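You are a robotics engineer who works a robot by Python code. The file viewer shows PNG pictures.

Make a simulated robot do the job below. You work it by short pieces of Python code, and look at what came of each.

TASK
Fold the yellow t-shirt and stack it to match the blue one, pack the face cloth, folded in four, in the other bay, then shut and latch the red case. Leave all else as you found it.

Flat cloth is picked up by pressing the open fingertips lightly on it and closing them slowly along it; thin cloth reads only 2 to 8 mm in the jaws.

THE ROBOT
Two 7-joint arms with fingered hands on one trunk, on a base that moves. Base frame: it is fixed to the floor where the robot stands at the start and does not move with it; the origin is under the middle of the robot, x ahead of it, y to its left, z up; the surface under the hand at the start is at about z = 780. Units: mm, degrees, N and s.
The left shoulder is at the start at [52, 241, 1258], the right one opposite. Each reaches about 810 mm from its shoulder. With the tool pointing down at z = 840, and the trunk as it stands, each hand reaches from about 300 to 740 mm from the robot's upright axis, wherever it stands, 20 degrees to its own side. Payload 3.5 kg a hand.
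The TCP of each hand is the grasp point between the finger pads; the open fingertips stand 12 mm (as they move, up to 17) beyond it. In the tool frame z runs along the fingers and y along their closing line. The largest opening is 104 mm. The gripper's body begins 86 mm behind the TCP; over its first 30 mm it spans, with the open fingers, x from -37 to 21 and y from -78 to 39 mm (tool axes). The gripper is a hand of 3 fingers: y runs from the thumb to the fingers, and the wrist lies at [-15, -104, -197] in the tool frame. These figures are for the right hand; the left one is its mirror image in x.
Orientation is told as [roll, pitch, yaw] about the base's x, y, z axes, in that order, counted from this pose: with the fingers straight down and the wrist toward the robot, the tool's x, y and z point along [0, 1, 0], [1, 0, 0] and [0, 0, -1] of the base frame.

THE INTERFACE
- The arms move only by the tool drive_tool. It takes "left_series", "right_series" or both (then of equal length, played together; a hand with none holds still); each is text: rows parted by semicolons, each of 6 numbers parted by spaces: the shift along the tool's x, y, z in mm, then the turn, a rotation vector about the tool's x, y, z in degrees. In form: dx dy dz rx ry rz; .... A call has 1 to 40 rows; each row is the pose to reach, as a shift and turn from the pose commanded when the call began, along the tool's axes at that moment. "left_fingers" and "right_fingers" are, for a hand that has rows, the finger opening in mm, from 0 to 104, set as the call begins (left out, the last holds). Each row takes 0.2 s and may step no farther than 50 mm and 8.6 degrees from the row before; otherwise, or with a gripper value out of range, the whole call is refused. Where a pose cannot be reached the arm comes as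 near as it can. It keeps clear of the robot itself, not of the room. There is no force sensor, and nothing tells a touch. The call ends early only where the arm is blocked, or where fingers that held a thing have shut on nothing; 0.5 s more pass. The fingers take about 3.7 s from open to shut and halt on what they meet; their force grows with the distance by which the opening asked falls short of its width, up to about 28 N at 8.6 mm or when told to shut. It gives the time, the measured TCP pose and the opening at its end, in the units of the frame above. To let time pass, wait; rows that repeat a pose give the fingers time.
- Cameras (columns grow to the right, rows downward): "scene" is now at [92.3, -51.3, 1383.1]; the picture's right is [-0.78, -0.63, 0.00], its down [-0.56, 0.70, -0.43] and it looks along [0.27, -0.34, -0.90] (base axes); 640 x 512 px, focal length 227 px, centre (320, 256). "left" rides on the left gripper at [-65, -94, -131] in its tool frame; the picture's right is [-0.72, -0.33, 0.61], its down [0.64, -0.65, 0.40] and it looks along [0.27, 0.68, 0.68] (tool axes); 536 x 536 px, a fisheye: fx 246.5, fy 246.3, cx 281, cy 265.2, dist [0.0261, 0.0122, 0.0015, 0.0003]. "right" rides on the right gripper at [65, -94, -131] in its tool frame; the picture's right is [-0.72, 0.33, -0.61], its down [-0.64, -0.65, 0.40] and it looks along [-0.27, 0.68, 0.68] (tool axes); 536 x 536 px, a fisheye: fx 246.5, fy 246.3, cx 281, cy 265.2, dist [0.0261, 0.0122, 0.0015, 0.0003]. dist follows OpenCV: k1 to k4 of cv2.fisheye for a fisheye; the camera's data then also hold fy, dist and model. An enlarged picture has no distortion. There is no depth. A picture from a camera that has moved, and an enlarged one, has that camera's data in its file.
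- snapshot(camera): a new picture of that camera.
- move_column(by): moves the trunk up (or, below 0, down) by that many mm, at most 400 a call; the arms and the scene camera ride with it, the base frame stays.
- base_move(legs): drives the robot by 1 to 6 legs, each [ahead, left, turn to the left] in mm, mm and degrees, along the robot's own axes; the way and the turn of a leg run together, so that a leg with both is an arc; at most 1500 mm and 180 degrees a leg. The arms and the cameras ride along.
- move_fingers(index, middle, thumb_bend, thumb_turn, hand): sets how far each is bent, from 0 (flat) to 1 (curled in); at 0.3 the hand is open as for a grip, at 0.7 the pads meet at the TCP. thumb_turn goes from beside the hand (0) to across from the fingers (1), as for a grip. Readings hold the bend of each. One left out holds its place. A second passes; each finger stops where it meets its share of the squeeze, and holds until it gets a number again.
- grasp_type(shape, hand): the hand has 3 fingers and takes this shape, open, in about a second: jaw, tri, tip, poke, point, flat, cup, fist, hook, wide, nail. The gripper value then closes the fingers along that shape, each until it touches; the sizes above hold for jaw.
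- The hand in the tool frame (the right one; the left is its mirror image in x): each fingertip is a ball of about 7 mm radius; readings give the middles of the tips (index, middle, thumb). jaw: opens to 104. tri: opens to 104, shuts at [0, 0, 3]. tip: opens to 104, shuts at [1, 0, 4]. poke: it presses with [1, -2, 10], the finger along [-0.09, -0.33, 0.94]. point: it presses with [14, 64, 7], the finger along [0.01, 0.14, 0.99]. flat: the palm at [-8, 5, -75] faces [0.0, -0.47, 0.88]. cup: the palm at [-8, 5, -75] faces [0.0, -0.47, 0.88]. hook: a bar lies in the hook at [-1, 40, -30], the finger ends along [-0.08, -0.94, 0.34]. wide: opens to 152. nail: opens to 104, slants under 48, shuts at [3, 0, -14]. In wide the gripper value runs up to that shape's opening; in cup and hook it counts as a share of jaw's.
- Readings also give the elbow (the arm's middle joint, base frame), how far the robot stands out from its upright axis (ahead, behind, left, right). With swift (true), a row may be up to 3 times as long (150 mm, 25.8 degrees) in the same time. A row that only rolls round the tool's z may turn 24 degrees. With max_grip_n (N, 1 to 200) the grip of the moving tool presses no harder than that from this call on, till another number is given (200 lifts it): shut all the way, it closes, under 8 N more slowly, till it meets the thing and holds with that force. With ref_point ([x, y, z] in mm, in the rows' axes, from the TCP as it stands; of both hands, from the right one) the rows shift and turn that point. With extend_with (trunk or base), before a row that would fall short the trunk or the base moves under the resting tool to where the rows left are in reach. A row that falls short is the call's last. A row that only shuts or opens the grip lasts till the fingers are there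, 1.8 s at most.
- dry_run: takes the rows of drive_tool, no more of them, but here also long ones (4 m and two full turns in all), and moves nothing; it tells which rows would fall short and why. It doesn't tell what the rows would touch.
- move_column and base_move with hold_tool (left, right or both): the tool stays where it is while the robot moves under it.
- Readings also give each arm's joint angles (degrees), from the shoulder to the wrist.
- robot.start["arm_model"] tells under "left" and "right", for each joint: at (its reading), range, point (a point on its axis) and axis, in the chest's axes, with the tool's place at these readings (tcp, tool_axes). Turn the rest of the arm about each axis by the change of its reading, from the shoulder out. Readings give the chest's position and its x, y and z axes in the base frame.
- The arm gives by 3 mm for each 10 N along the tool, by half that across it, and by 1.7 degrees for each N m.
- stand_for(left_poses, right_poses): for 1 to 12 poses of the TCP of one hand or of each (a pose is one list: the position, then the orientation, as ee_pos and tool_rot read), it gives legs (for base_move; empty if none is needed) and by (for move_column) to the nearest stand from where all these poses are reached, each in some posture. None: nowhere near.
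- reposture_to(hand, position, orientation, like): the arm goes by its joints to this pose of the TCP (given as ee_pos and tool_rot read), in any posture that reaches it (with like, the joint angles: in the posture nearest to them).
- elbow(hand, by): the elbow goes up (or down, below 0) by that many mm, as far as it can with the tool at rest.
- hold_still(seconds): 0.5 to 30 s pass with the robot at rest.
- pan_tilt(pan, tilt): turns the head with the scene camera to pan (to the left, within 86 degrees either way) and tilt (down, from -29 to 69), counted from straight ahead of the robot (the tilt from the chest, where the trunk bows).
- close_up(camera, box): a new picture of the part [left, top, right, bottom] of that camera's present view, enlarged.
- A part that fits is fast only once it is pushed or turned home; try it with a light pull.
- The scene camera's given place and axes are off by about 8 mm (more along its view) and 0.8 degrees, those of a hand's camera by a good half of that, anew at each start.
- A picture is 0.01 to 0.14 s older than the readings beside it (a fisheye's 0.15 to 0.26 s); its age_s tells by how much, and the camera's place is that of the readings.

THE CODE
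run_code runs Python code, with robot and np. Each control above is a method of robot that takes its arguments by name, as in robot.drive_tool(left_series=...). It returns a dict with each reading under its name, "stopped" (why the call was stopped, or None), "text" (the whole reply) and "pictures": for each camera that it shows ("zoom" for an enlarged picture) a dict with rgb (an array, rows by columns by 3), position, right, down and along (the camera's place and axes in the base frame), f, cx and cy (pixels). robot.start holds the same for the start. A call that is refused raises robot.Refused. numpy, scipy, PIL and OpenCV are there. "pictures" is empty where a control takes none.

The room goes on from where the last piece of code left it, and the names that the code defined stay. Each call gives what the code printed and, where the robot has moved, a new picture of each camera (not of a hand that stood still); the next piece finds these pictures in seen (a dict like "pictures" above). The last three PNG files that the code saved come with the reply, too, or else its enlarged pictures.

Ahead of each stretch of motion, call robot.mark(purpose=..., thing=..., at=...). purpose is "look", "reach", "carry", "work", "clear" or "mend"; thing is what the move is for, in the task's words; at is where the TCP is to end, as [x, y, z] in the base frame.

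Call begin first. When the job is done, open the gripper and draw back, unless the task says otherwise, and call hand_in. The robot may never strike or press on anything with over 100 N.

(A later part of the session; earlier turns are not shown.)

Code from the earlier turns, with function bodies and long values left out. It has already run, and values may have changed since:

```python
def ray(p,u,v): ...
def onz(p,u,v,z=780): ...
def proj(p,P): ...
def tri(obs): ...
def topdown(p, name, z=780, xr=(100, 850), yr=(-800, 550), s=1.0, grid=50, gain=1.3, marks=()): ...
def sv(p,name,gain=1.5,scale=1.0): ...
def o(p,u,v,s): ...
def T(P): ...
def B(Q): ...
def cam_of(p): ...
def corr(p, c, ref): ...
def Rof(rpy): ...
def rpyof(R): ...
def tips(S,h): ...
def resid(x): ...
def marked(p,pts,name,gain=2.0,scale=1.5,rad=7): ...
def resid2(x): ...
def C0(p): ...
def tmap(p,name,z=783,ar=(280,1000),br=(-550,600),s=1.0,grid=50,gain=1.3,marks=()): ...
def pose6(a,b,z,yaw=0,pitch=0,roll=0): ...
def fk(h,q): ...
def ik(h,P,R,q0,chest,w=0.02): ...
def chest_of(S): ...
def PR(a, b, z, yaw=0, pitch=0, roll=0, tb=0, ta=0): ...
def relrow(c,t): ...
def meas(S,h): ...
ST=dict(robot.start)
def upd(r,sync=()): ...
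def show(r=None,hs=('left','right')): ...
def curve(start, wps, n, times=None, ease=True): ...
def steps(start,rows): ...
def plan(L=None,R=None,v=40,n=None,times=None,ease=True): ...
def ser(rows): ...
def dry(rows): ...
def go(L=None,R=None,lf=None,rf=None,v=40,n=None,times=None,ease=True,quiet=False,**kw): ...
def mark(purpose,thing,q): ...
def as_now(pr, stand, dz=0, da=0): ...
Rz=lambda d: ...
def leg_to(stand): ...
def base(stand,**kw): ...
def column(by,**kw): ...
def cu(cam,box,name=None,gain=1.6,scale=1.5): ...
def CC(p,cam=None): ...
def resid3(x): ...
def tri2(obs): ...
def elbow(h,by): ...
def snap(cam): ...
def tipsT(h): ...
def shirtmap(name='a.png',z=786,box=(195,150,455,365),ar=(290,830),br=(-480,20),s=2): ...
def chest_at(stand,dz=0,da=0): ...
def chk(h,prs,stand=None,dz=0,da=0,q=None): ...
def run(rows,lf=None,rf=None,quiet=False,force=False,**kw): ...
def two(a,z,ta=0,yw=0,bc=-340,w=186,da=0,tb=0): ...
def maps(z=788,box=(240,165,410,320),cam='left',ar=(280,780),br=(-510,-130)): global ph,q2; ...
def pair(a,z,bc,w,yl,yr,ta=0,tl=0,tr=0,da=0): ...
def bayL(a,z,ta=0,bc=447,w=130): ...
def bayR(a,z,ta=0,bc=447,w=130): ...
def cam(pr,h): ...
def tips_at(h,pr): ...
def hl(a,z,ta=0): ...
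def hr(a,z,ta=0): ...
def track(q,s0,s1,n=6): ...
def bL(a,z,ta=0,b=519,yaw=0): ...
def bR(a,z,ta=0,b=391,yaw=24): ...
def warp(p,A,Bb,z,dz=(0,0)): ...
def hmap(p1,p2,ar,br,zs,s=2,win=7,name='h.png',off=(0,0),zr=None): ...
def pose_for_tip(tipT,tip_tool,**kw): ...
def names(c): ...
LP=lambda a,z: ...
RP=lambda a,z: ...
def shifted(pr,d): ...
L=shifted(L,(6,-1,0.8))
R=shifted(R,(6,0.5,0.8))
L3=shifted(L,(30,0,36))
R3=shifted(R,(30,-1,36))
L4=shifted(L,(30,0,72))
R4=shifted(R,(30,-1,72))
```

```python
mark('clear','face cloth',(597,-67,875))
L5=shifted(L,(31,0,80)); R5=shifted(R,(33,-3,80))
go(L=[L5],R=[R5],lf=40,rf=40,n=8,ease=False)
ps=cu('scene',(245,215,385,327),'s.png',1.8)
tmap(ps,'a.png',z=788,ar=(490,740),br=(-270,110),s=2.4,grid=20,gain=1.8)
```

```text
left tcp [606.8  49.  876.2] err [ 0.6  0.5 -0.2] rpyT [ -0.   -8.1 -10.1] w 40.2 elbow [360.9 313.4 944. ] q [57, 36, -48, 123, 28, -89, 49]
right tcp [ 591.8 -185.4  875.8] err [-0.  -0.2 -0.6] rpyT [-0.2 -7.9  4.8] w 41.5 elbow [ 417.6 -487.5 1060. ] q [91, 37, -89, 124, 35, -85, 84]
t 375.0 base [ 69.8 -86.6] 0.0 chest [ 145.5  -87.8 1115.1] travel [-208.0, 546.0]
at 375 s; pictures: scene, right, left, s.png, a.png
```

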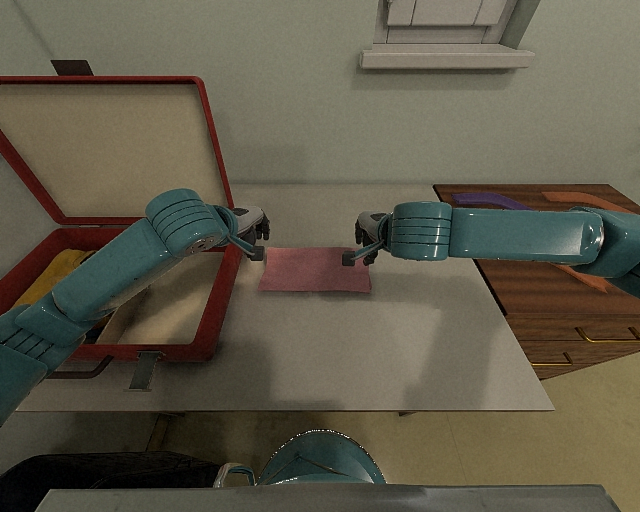

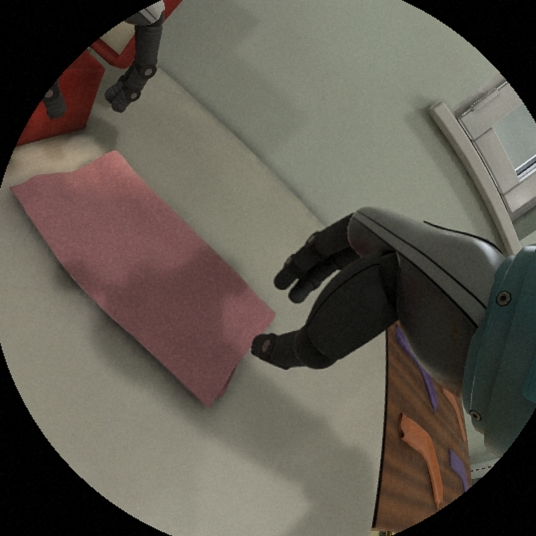

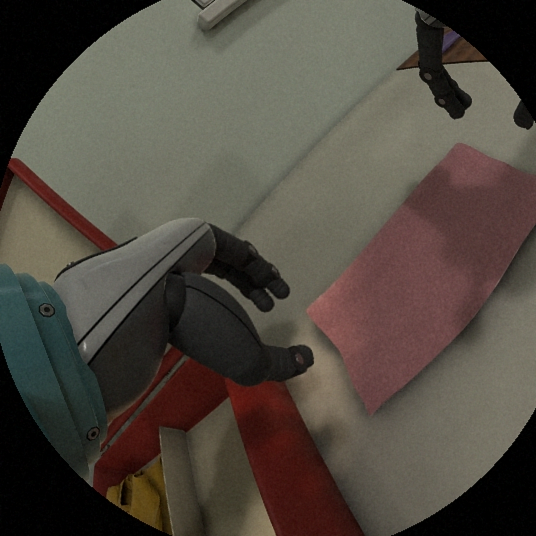

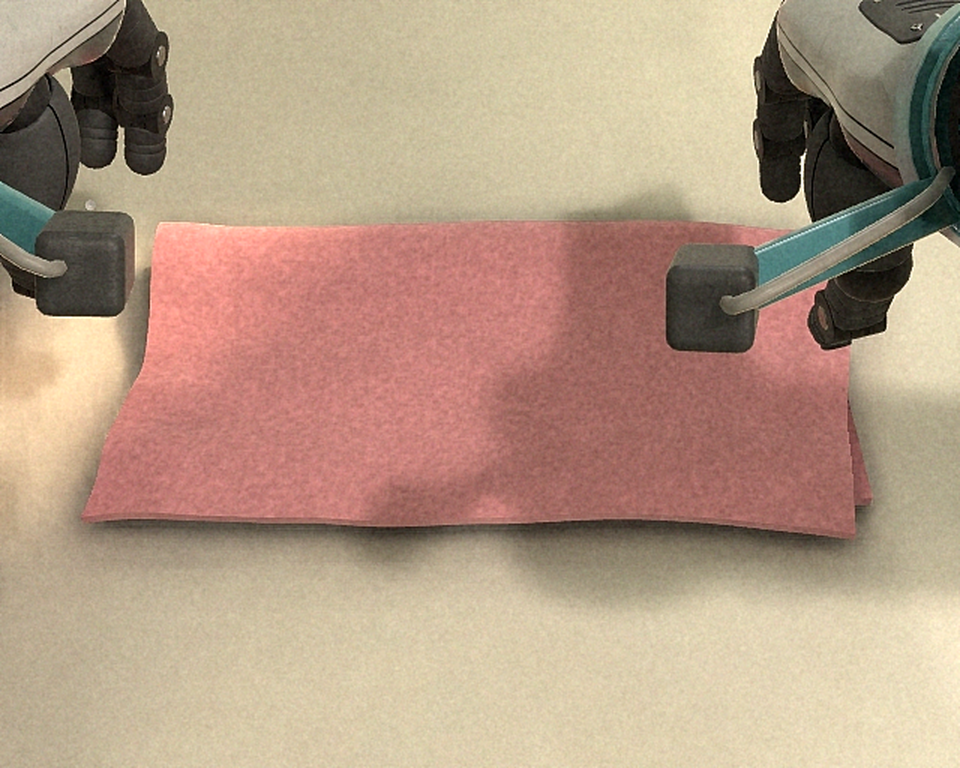

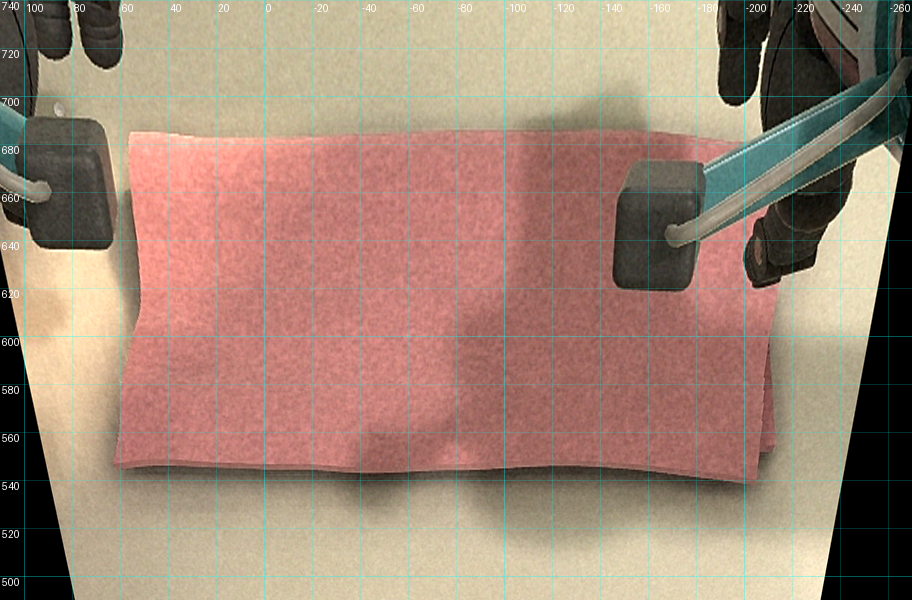

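```python
pr_=cu('right',(150,270,330,450),'r.png',1.8)
tmap(pr_,'a.png',z=787,ar=(510,700),br=(-240,-120),s=4,grid=10,gain=1.8)
pl=cu('left',(280,280,440,440),'l.png',1.8)
tmap(pl,'b.png',z=787,ar=(510,700),br=(-30,90),s=4,grid=10,gain=1.8)
chk('right',[PR(600,-185,865,yaw=30),PR(604,-180,845,yaw=60),PR(607,-177,815,yaw=90),PR(607,-177,795,yaw=90),PR(607,-130,860,yaw=90),PR(607,-75,895,yaw=90),PR(607,-20,860,yaw=90),PR(607,20,825,yaw=90),PR(607,25,800,yaw=90)])
chk('left',[PR(585,120,940,yaw=-8,ta=-8),PR(540,215,990,yaw=0,ta=-10)])
```

```text
right err 0.0 q [92, 42, -87, 114, 54, -63, 49] elbow [ 405.9 -507.  1068.7] wrist [ 517.1 -250.2 1062.2] cam [ 486.1 -175.7  996. ]
   right err 0.0 q [87, 41, -83, 102, 78, -52, 1] elbow [ 402.9 -506.1 1051.3] wrist [ 564.8 -278.  1042.2] cam [ 500.7 -228.9  976. ]
   right err 0.0 q [81, 33, -76, 84, 99, -63, -48] elbow [ 416.4 -471.2 1020.9] wrist [ 622.  -281.4 1012.2] cam [ 542. -271.  946.]
   right err 0.0 q [79, 33, -77, 82, 98, -62, -50] elbow [ 414.6 -468.4 1011.9] wrist [ 622.  -281.4  992.2] cam [ 542. -271.  926.]
   right err 0.0 q [86, 28, -76, 84, 98, -65, -40] elbow [ 436.4 -443.3 1041.1] wrist [ 622.  -234.4 1057.2] cam [ 542. -224.  991.]
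   right err 0.0 q [91, 19, -76, 80, 98, -66, -34] elbow [ 454.5 -401.4 1060.1] wrist [ 622.1 -179.4 1092.2] cam [ 542. -169. 1026.]
   right err 0.0 q [89, 10, -79, 72, 94, -62, -34] elbow [ 459.7 -352.2 1045.5] wrist [ 622.1 -124.4 1057.2] cam [ 542. -114.  991.]
   right err 0.0 q [86, 2, -81, 63, 93, -59, -37] elbow [ 456.5 -310.  1030.8] wrist [ 622.   -84.4 1022.2] cam [542. -74. 956.]
   right err 0.0 q [84, 0, -81, 59, 92, -57, -39] elbow [ 452.2 -300.9 1018.8] wrist [622.  -79.4 997.2] cam [542. -69. 931.]
   left err 0.0 q [60, 48, -38, 131, 41, -94, 48] elbow [341.4 363.9 983.5] wrist [ 457.3  149.5 1121.3] cam [ 465.6   68.7 1055.5]
   left err 0.0 q [52, 71, -20, 139, 57, -87, 52] elbow [ 254.2  435.3 1047.4] wrist [ 403.   230.1 1166.2] cam [ 424.7  150.  1102.7]
at 375 s; pictures: a.png, l.png, b.png
```

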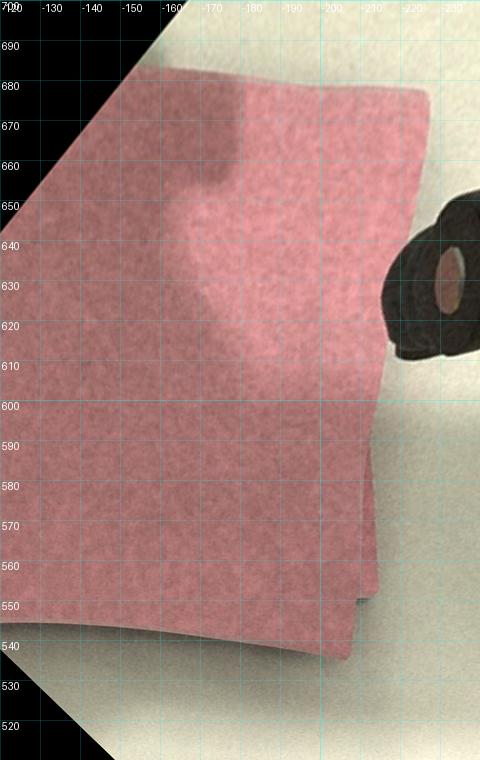

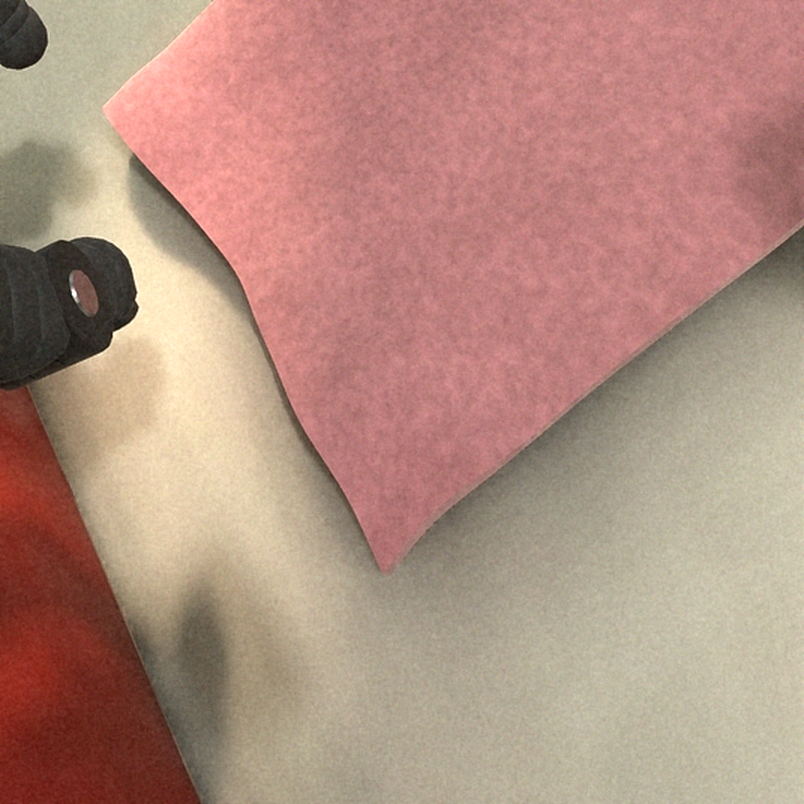

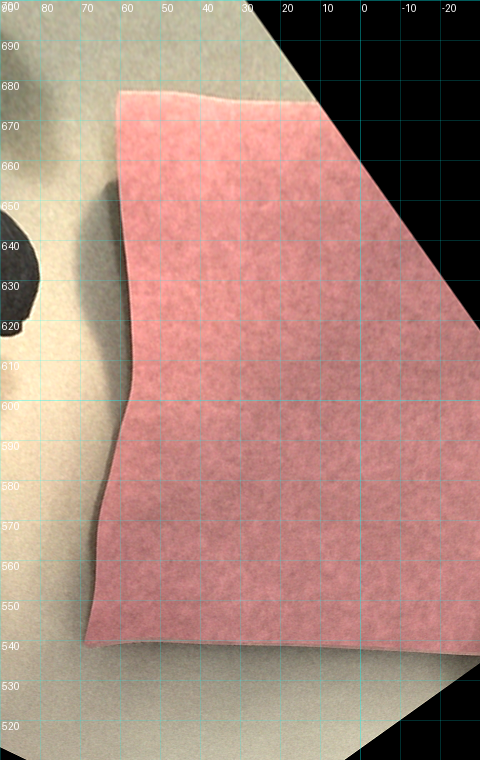

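```python
mark('reach','face cloth',(606,-176,812))
Rp=[PR(598,-183,868,yaw=32,pitch=-5),PR(603,-179,848,yaw=62,pitch=-2),PR(606,-176,813,yaw=88)]
Lp=[PR(605,85,925,yaw=-10,ta=-8),PR(598,140,975,yaw=-8,ta=-9),PR(590,190,1000,yaw=-5,ta=-10)]
chk('left',Lp)
go(L=Lp,R=Rp,rf=44,v=30)
print(tipsT('right'))
pr_=cu('right',(140,200,380,440),'r.png',1.8)
tmap(pr_,'a.png',z=789,ar=(540,690),br=(-240,-120),s=4,grid=10,gain=1.8)
```

```text
left err 0.0 q [62, 41, -43, 126, 36, -93, 46] elbow [363.4 334.6 971.4] wrist [ 478.3  118.  1106.4] cam [ 483.9   37.3 1040.3]
   left err 0.0 q [64, 49, -34, 128, 47, -95, 44] elbow [ 345.7  369.6 1000.4] wrist [ 467.1  169.5 1154. ] cam [ 476.6   88.7 1088.4]
   left err 0.0 q [62, 57, -27, 129, 53, -93, 42] elbow [ 315.6  399.3 1019.1] wrist [ 454.6  214.2 1176.5] cam [ 469.5  133.4 1111.8]
left tcp [ 589.7  190.3 1000.5] err [-0.3  0.3  0.5] rpyT [  0.7 -10.1  -5.3] w 40.2 elbow [ 315.9  398.1 1016. ] q [62, 57, -25, 129, 53, -93, 42]
right tcp [ 605.3 -175.9  813.2] err [-0.7  0.1  0.2] rpyT [-0.1  0.  88.2] w 44.3 elbow [ 422.1 -477.8 1051. ] q [89, 35, -89, 86, 106, -54, -47]
t 378.3 base [ 69.8 -86.6] 0.0 chest [ 145.7  -87.8 1114.3] travel [-208.0, 546.0]
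[[ 600.3 -145.9  809.2]
 [ 616.9 -147.1  809. ]
 [ 604.  -205.6  810.2]]
at 378 s; pictures: scene, right, left, r.png, a.png
```

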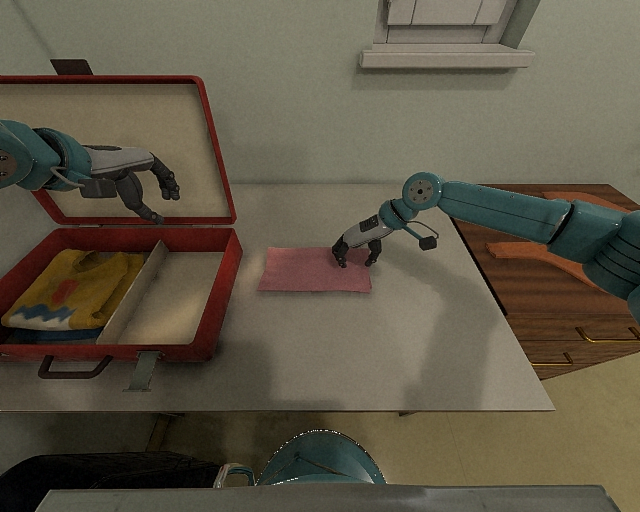

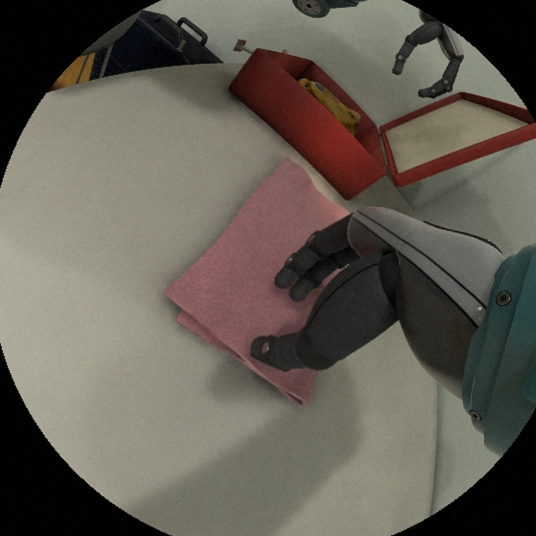

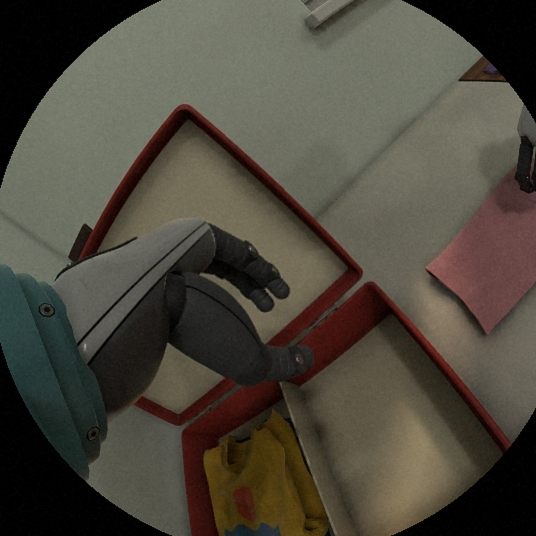

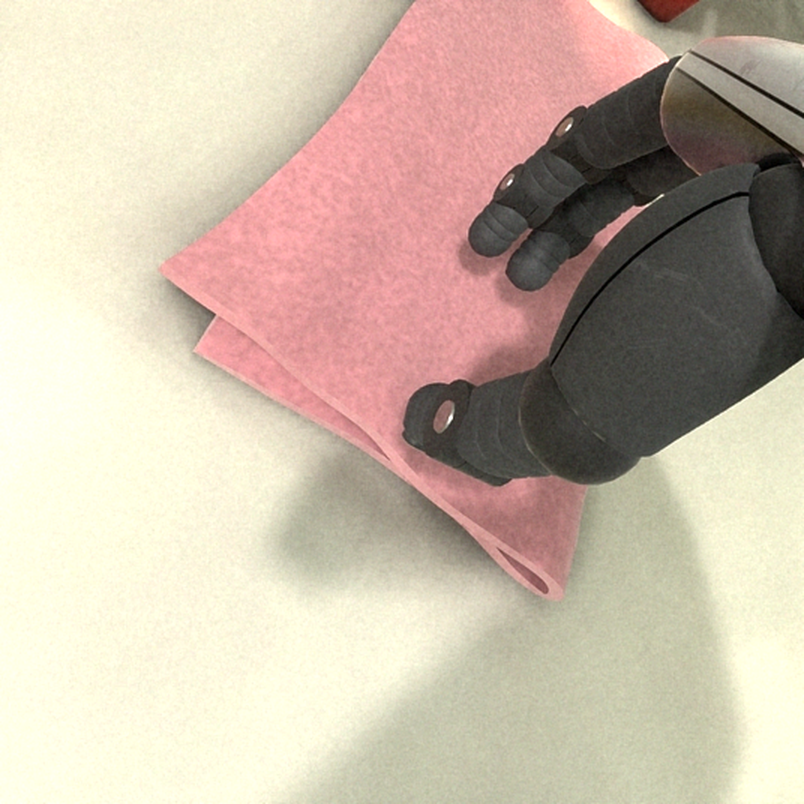

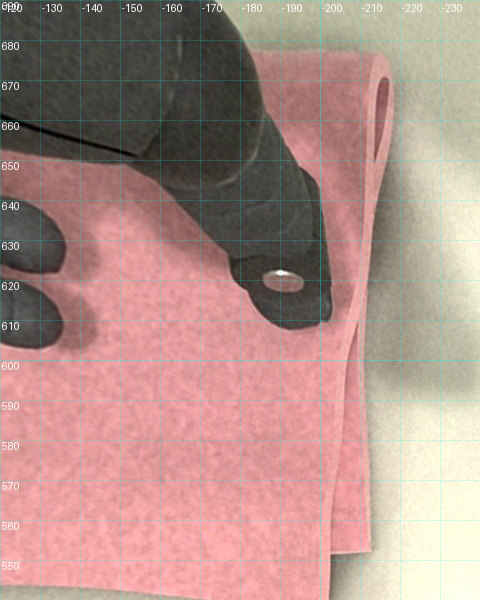

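```python
R=PR(606,-170,793.8,yaw=88,pitch=-0.8)
go(R=[R],n=4)
go(R=[PR(606,-160,793.8,yaw=88,pitch=-0.8)],rf=0,n=9,ease=False,quiet=True)
print(ST['right_fingertips'])
mark('work','face cloth',(606,-140,838))
go(R=[PR(606,-142,838,yaw=88)],n=4)
print(ST['right_fingertips'])
pr_=cu('right',(140,200,380,440),'r.png',1.8)
ps=cu('scene',(250,210,390,322),'s.png',1.8)
```

```text
right tcp [ 606.2 -170.1  796.5] err [ 0.2 -0.1  2.7] rpyT [-0.2 -0.6 88. ] w 44.6 elbow [ 422.6 -472.4 1040. ] q [87, 34, -89, 84, 106, -53, -48]
t 379.4 base [ 69.8 -86.6] 0.0 chest [ 145.2  -87.9 1114.5] travel [-208.0, 546.0]
[[6.9, 5.6, 5.2], [-11.6, 5.9, 5.0], [0.6, -19.0, 4.2]]
right tcp [ 605.7 -141.6  838. ] err [-0.3  0.4  0. ] rpyT [-0.1  0.  88. ] w 0.0 elbow [ 434.8 -457.3 1063. ] q [92, 31, -89, 86, 105, -55, -41]
t 382.9 base [ 69.8 -86.6] 0.0 chest [ 145.7  -87.8 1114.6] travel [-208.0, 546.0]
[[6.7, 3.6, 3.9], [-8.5, 2.2, 4.6], [0.2, -15.9, 2.9]]
at 383 s; pictures: scene, right, r.png, s.png
```

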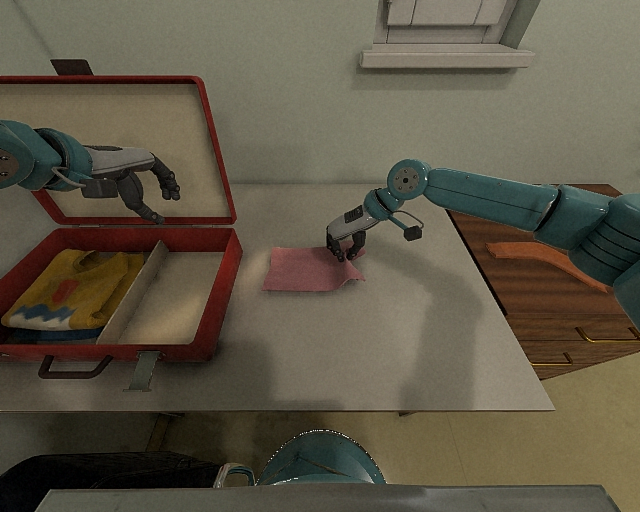

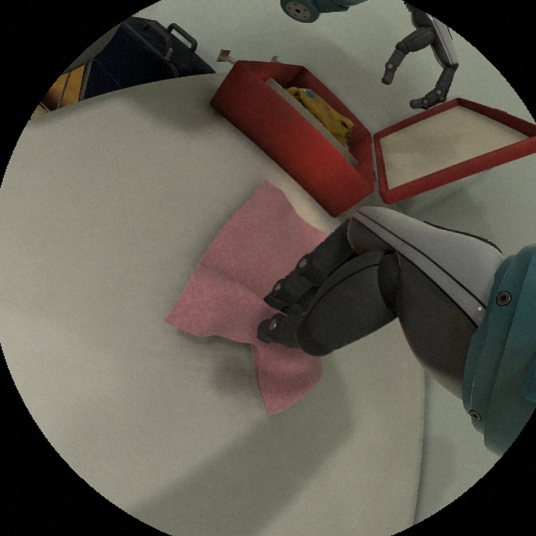

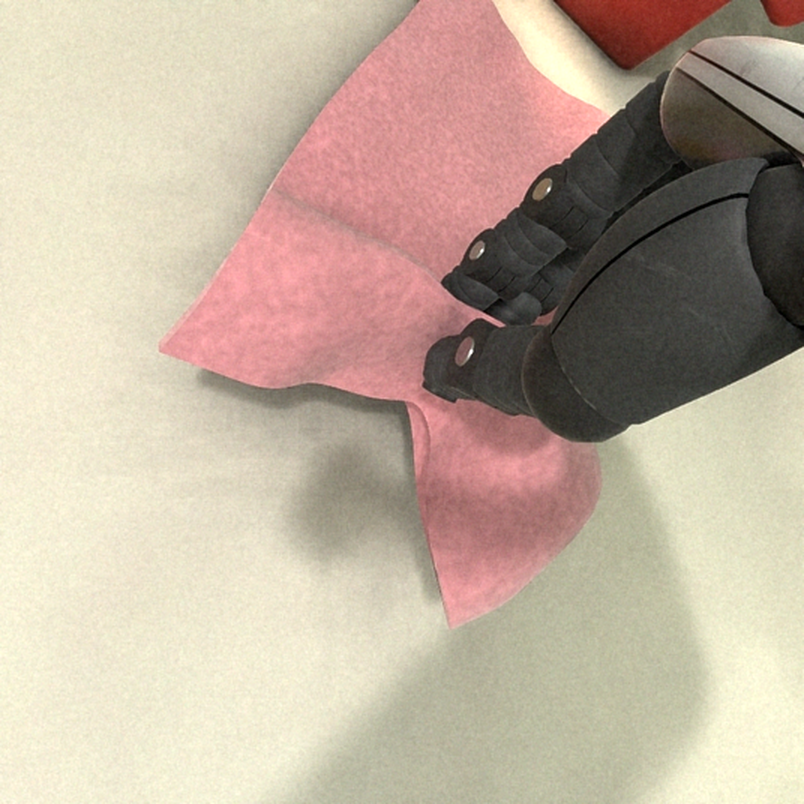

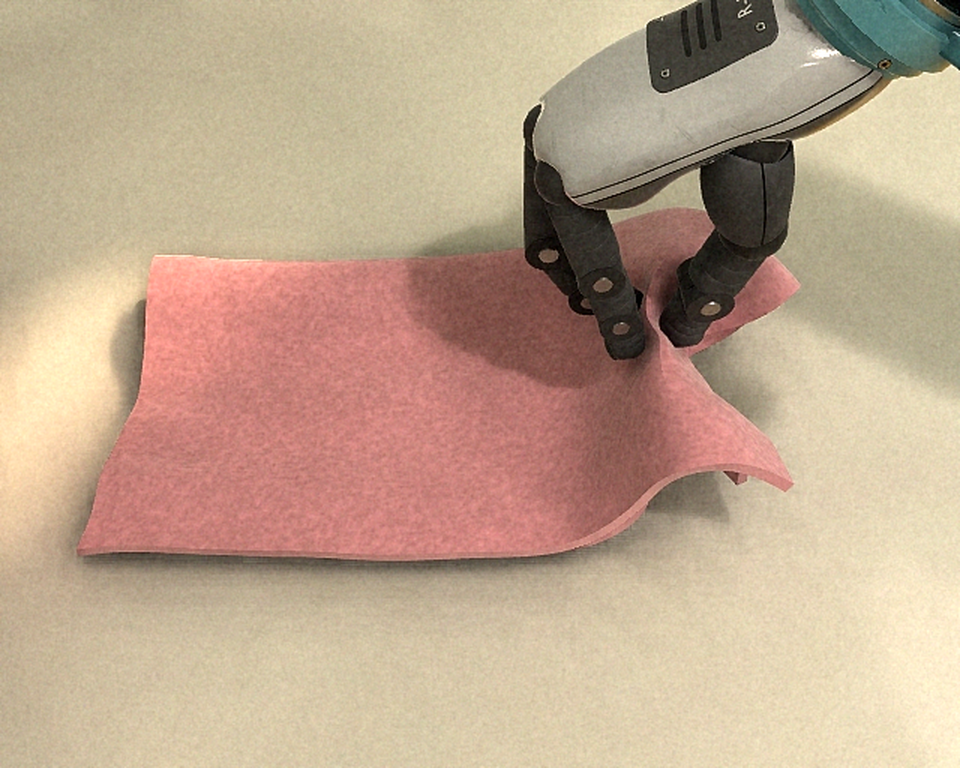

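```python
mark('work','face cloth',(606,-22,832))
go(R=[PR(606,-118,868,yaw=88),PR(606,-84,880,yaw=89),PR(606,-50,860,yaw=90),PR(606,-26,838,yaw=90)],v=18)
print(ST['right_fingertips'])
pr_=cu('right',(140,160,380,400),'r.png',1.8)
ps=cu('scene',(240,205,360,301),'s.png',1.8)
pl=cu('left',(400,190,536,350),'l.png',1.8)
```

```text
right tcp [606.  -25.3 837.2] err [-0.   0.7 -0.8] rpyT [ 0.   0.  89.9] w 0.0 elbow [ 462.1 -359.5 1061. ] q [93, 11, -90, 72, 103, -54, -36]
t 385.6 base [ 69.8 -86.6] 0.0 chest [ 145.9  -87.7 1114.2] travel [-208.0, 546.0]
[[5.4, 3.6, 4.2], [-10.8, 2.4, 5.2], [-0.4, -15.6, 3.7]]
at 386 s; pictures: scene, right, r.png, s.png, l.png
```

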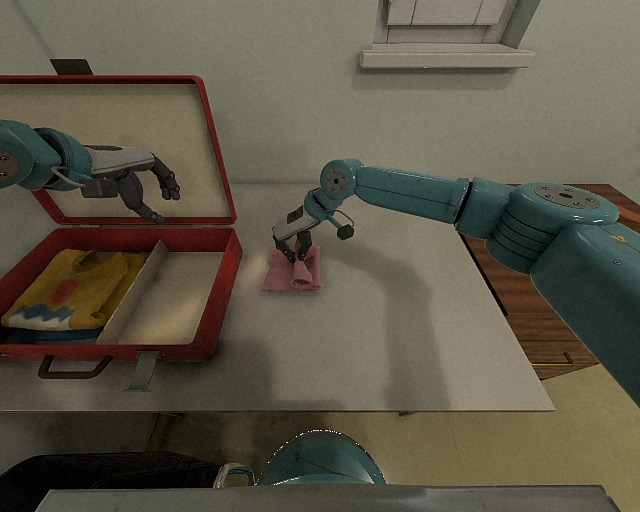

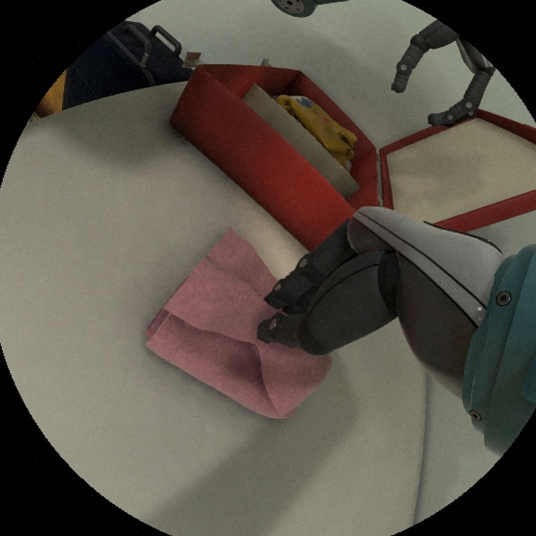

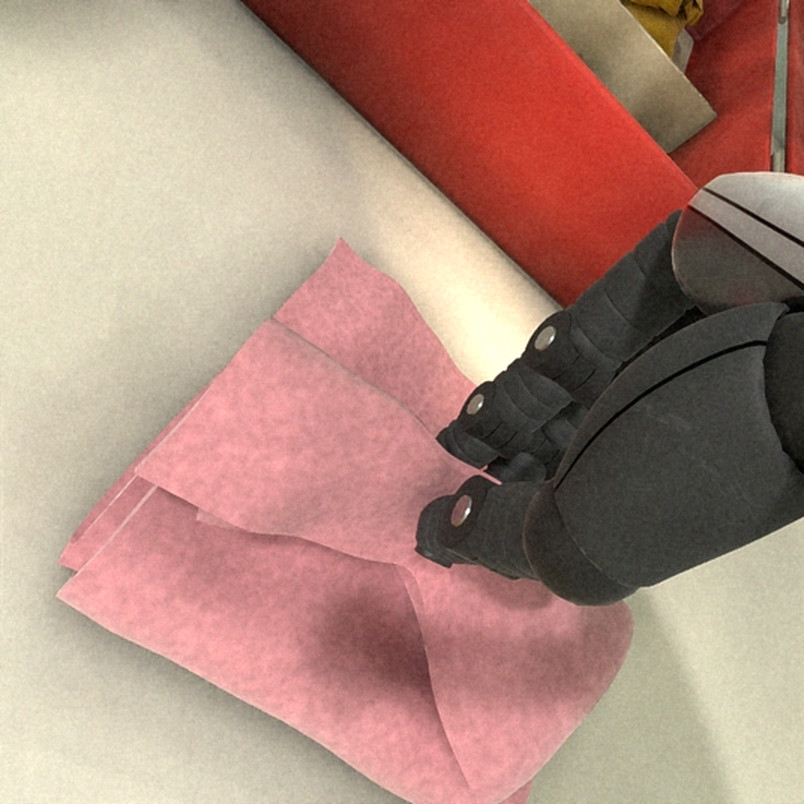

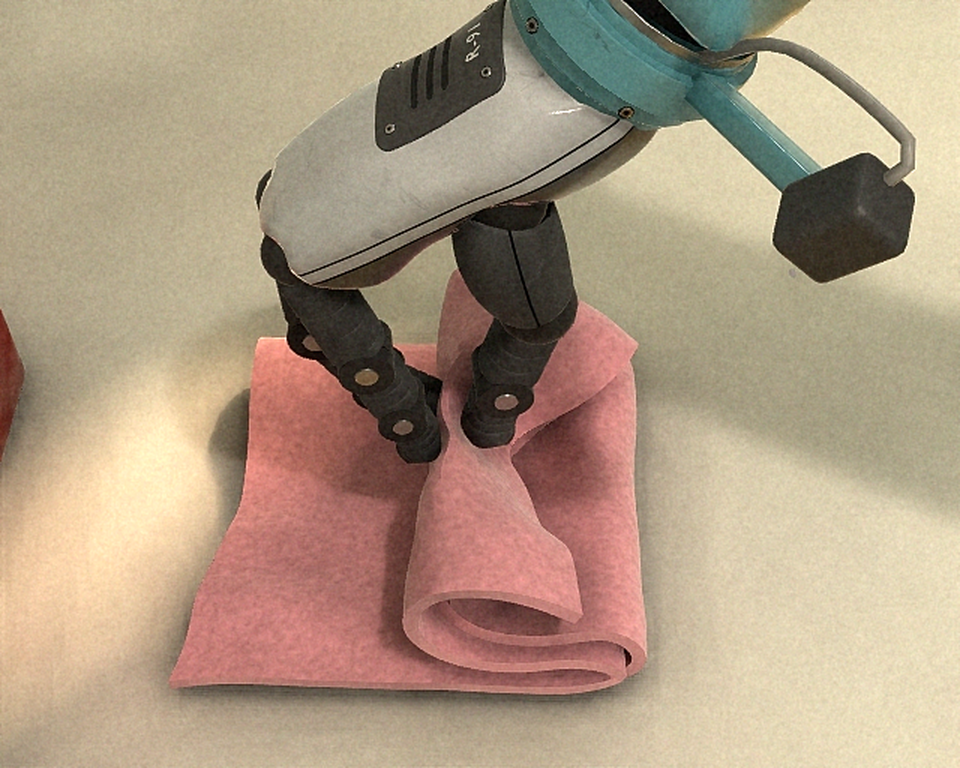

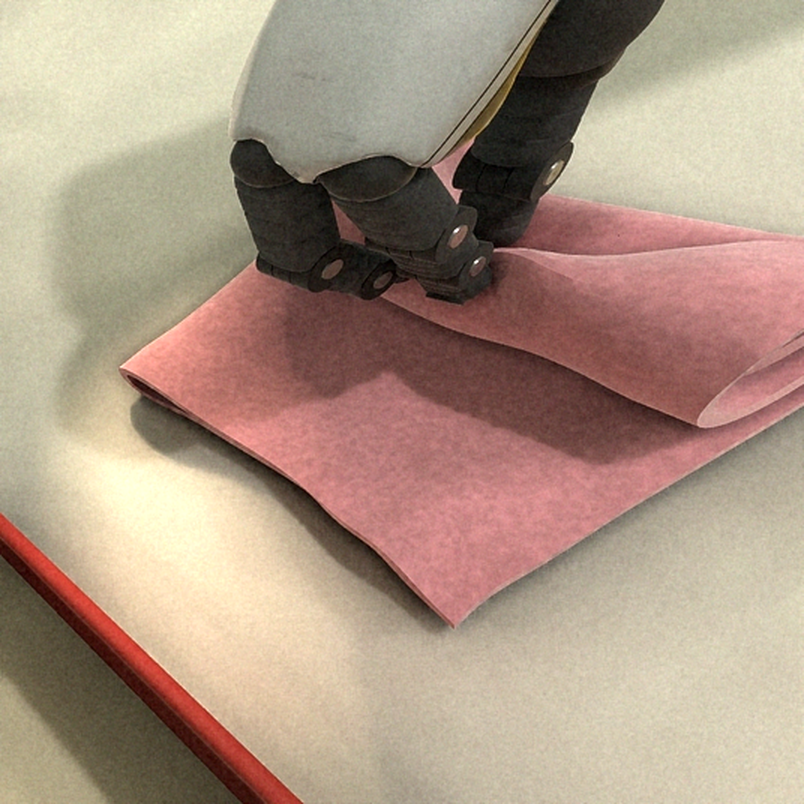

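```python
tmap(ps,'a.png',z=792,ar=(510,720),br=(-120,90),s=4,grid=10,gain=1.8)
tmap(snap('right'),'b.png',z=792,ar=(510,720),br=(-120,90),s=4,grid=10,gain=1.8)
```

```text
at 386 s; pictures: a.png, b.png
```

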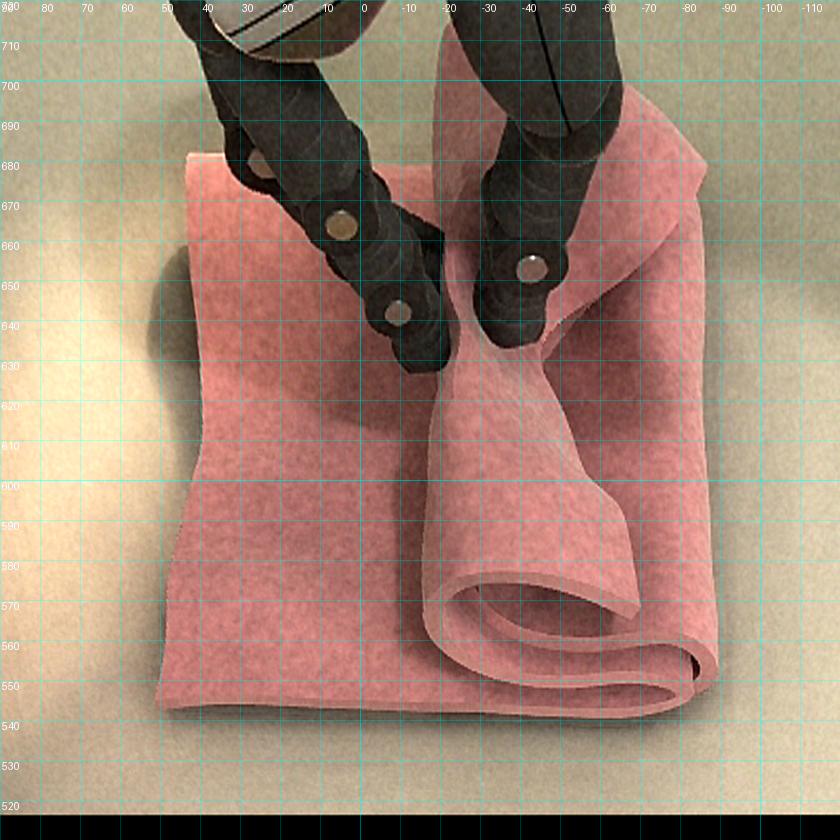

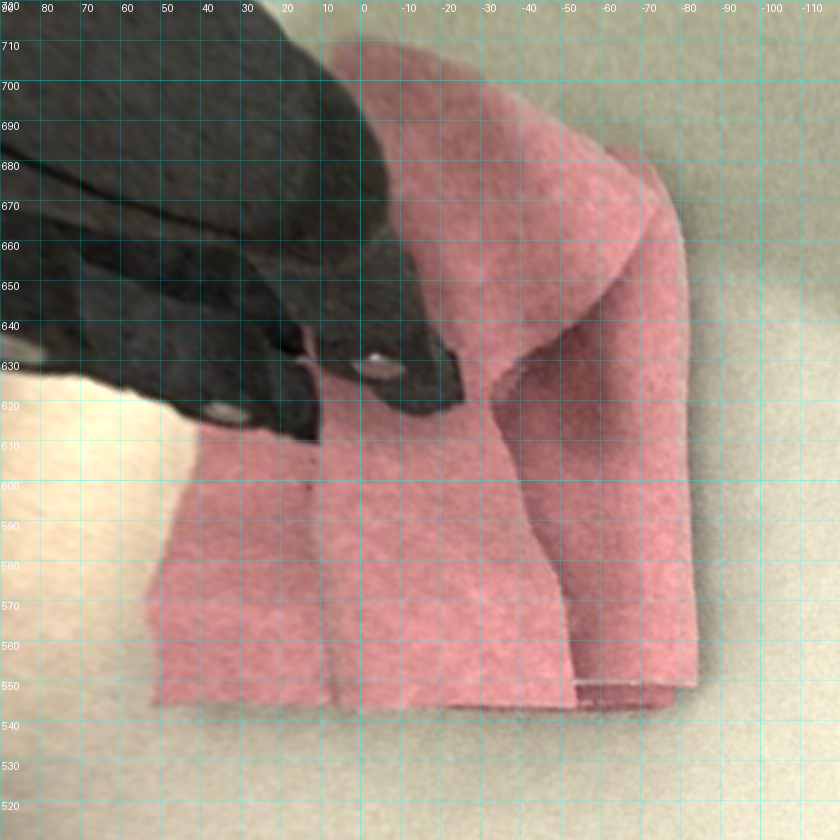

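```python
mark('clear','face cloth',(606,-22,885))
go(R=[PR(606,-25,842,yaw=90),PR(606,-18,885,yaw=90)],rf=56,n=10,ease=False)
pr_=cu('right',(140,200,380,440),'r.png',1.8)
ps=cu('scene',(240,205,360,301),'s.png',1.8)
pl=cu('left',(400,190,536,350),'l.png',1.8)
```

```text
right tcp [605.9 -17.7 884.9] err [-0.1  0.3 -0.1] rpyT [-0.  -0.1 89.9] w 56.2 elbow [ 466.4 -356.2 1087. ] q [98, 11, -89, 73, 105, -57, -34]
t 388.0 base [ 69.8 -86.6] 0.0 chest [ 146.   -87.7 1113.7] travel [-208.0, 546.0]
at 388 s; pictures: scene, right, r.png, s.png, l.png
```

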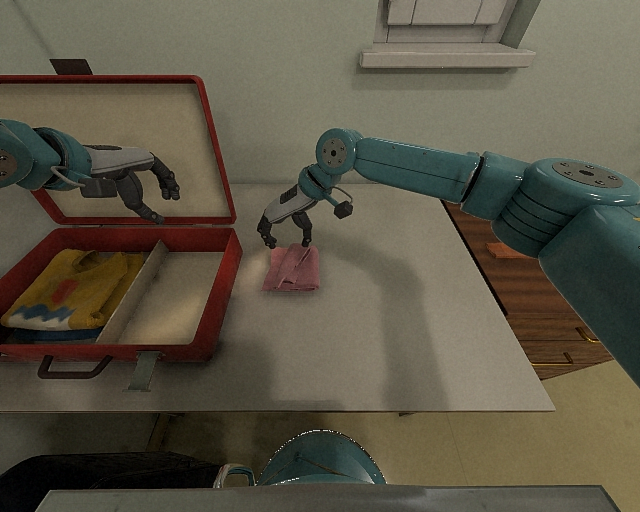

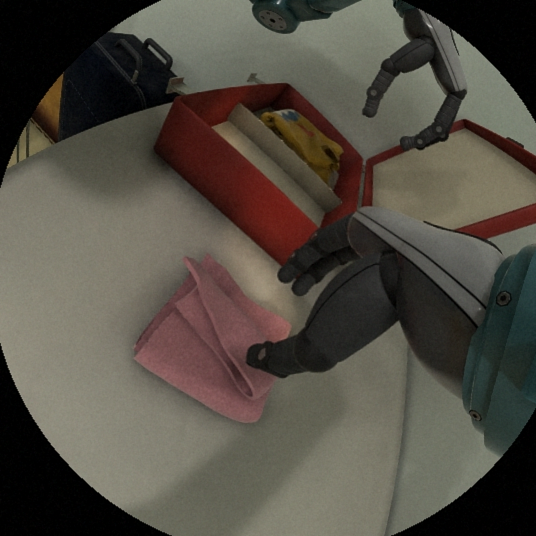

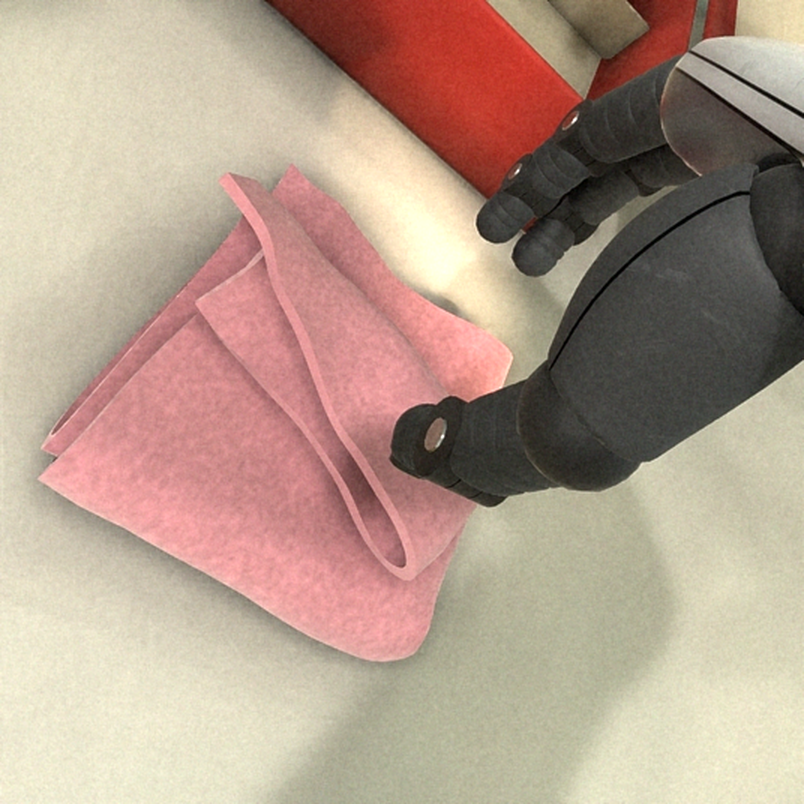

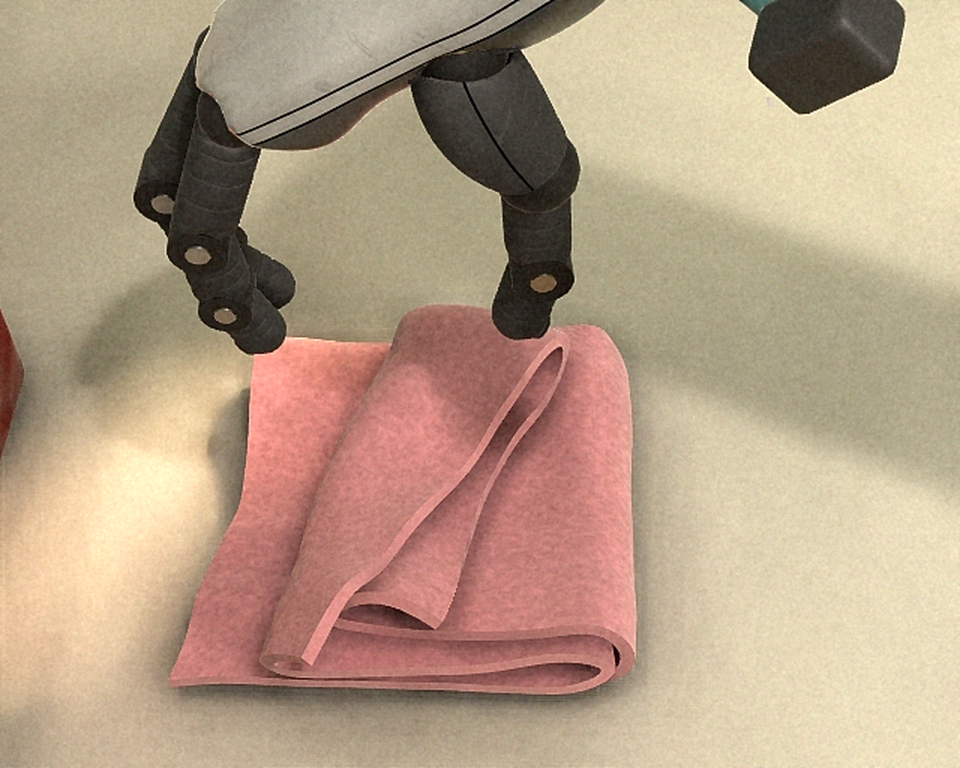

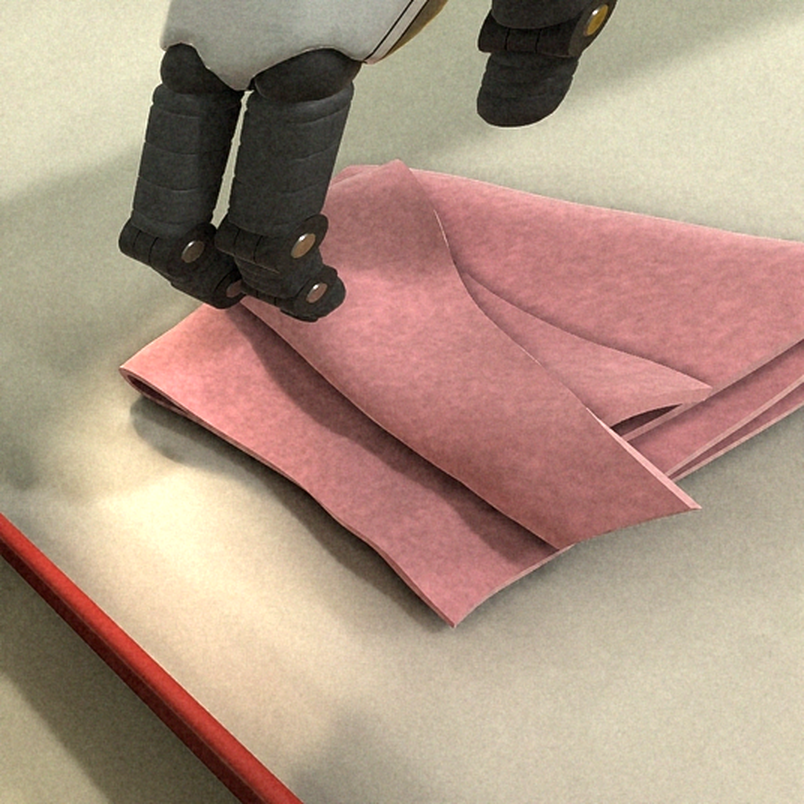

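```python
print('flap loop',tri2([o(ps,565,335,1.5),o(pr_,408,580,1.5),o(pl,400,160,1.5)]))
print('flap low corner',tri2([o(ps,440,622,1.5),o(pr_,197,302,1.5),o(pl,710,387,1.5)]))
print('flap top corner',tri2([o(ps,306,664,1.5),o(pr_,228,174,1.5),o(pl,700,509,1.5)]))
print('base corner',tri2([o(ps,170,684,1.5),o(pr_,291,164,1.5),o(pl,454,627,1.5)]))
print('base far corner',tri2([o(ps,258,339,1.5),o(pl,121,369,1.5)]))
print('fold far top',tri2([o(ps,600,327,1.5),o(pr_,420,652,1.5),o(pl,410,168,1.5)]))
print('fold near',tri2([o(ps,634,650,1.5),o(pr_,39,481,1.5)]))
```

```text
flap loop (array([648.7, -63.4, 825.7]), array([0.5, 0.2, 0.5]))
flap low corner (array([549.5, -28.8, 814.4]), array([2.2, 1.7, 1.2]))
flap top corner (array([529.3,   6.3, 825.1]), array([2.8, 2.8, 0.8]))
base corner (array([543.5,  53. , 789.5]), array([2.2, 1.8, 0.7]))
base far corner (array([673.2,  41.7, 796.4]), array([0.9, 0.9]))
fold far top (array([661.8, -74.3, 812. ]), array([1.5, 6.5, 8. ]))
fold near (array([549.2, -84.5, 797. ]), array([1.2, 1.2]))
at 388 s; pictures: none, as the robot has not moved
```

```python
t56=[-0.5,-35.5,3.3]
TP=lambda b,z,p=-24:pose_for_tip((632,b,z),t56,yaw=90,pitch=p)
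path=[TP(-72,860,-14),TP(-80,828,-22),TP(-74,818),TP(-45,819),TP(-10,823),TP(22,824)]
chk('right',path)
mark('work','face cloth',tuple(T(path[-1][0])))
go(R=path,v=16)
print(tipsT('right'))
pr_=cu('right',(110,220,350,460),'r.png',1.8)
ps=cu('scene',(230,205,350,301),'s.png',1.8)
```

```text
right err 0.0 q [88, 17, -80, 71, 112, -53, -50] elbow [ 454.  -390.5 1041.4] wrist [ 646.6 -187.4 1037.8] cam [ 566.5 -161.3  976.2]
   right err 0.0 q [80, 20, -75, 70, 117, -50, -62] elbow [ 438.4 -405.6 1003.2] wrist [ 646.5 -219.1  988.1] cam [ 566.5 -184.5  930.6]
   right err 0.0 q [77, 19, -73, 68, 118, -50, -65] elbow [ 435.4 -401.3  993.1] wrist [ 646.5 -218.6  973.1] cam [ 566.5 -182.1  916.9]
   right err 0.0 q [78, 15, -74, 66, 117, -48, -64] elbow [ 441.2 -378.7  994.7] wrist [ 646.5 -189.6  974.1] cam [ 566.5 -153.1  917.9]
   right err 0.0 q [79, 9, -75, 61, 116, -47, -62] elbow [ 446.7 -349.4  998.8] wrist [ 646.5 -154.6  978.1] cam [ 566.5 -118.1  921.9]
   right err 0.0 q [80, 3, -76, 56, 115, -46, -62] elbow [ 448.6 -319.1 1002.3] wrist [ 646.5 -122.6  979.1] cam [566.5 -86.1 922.9]
right tcp [631.6  53.3 841.2] err [ 0.1  0.2 -0.3] rpyT [  0.1 -23.9  90. ] w 56.2 elbow [ 449.  -318.6 1004. ] q [81, 3, -76, 56, 116, -46, -63]
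t 392.4 base [ 69.8 -86.6] 0.0 chest [ 145.8  -87.8 1114.2] travel [-208.0, 546.0]
[[625.5  86.1 851.9]
 [642.5  87.2 852.3]
 [632.   21.3 824.1]]
at 392 s; pictures: scene, right, r.png, s.png
```

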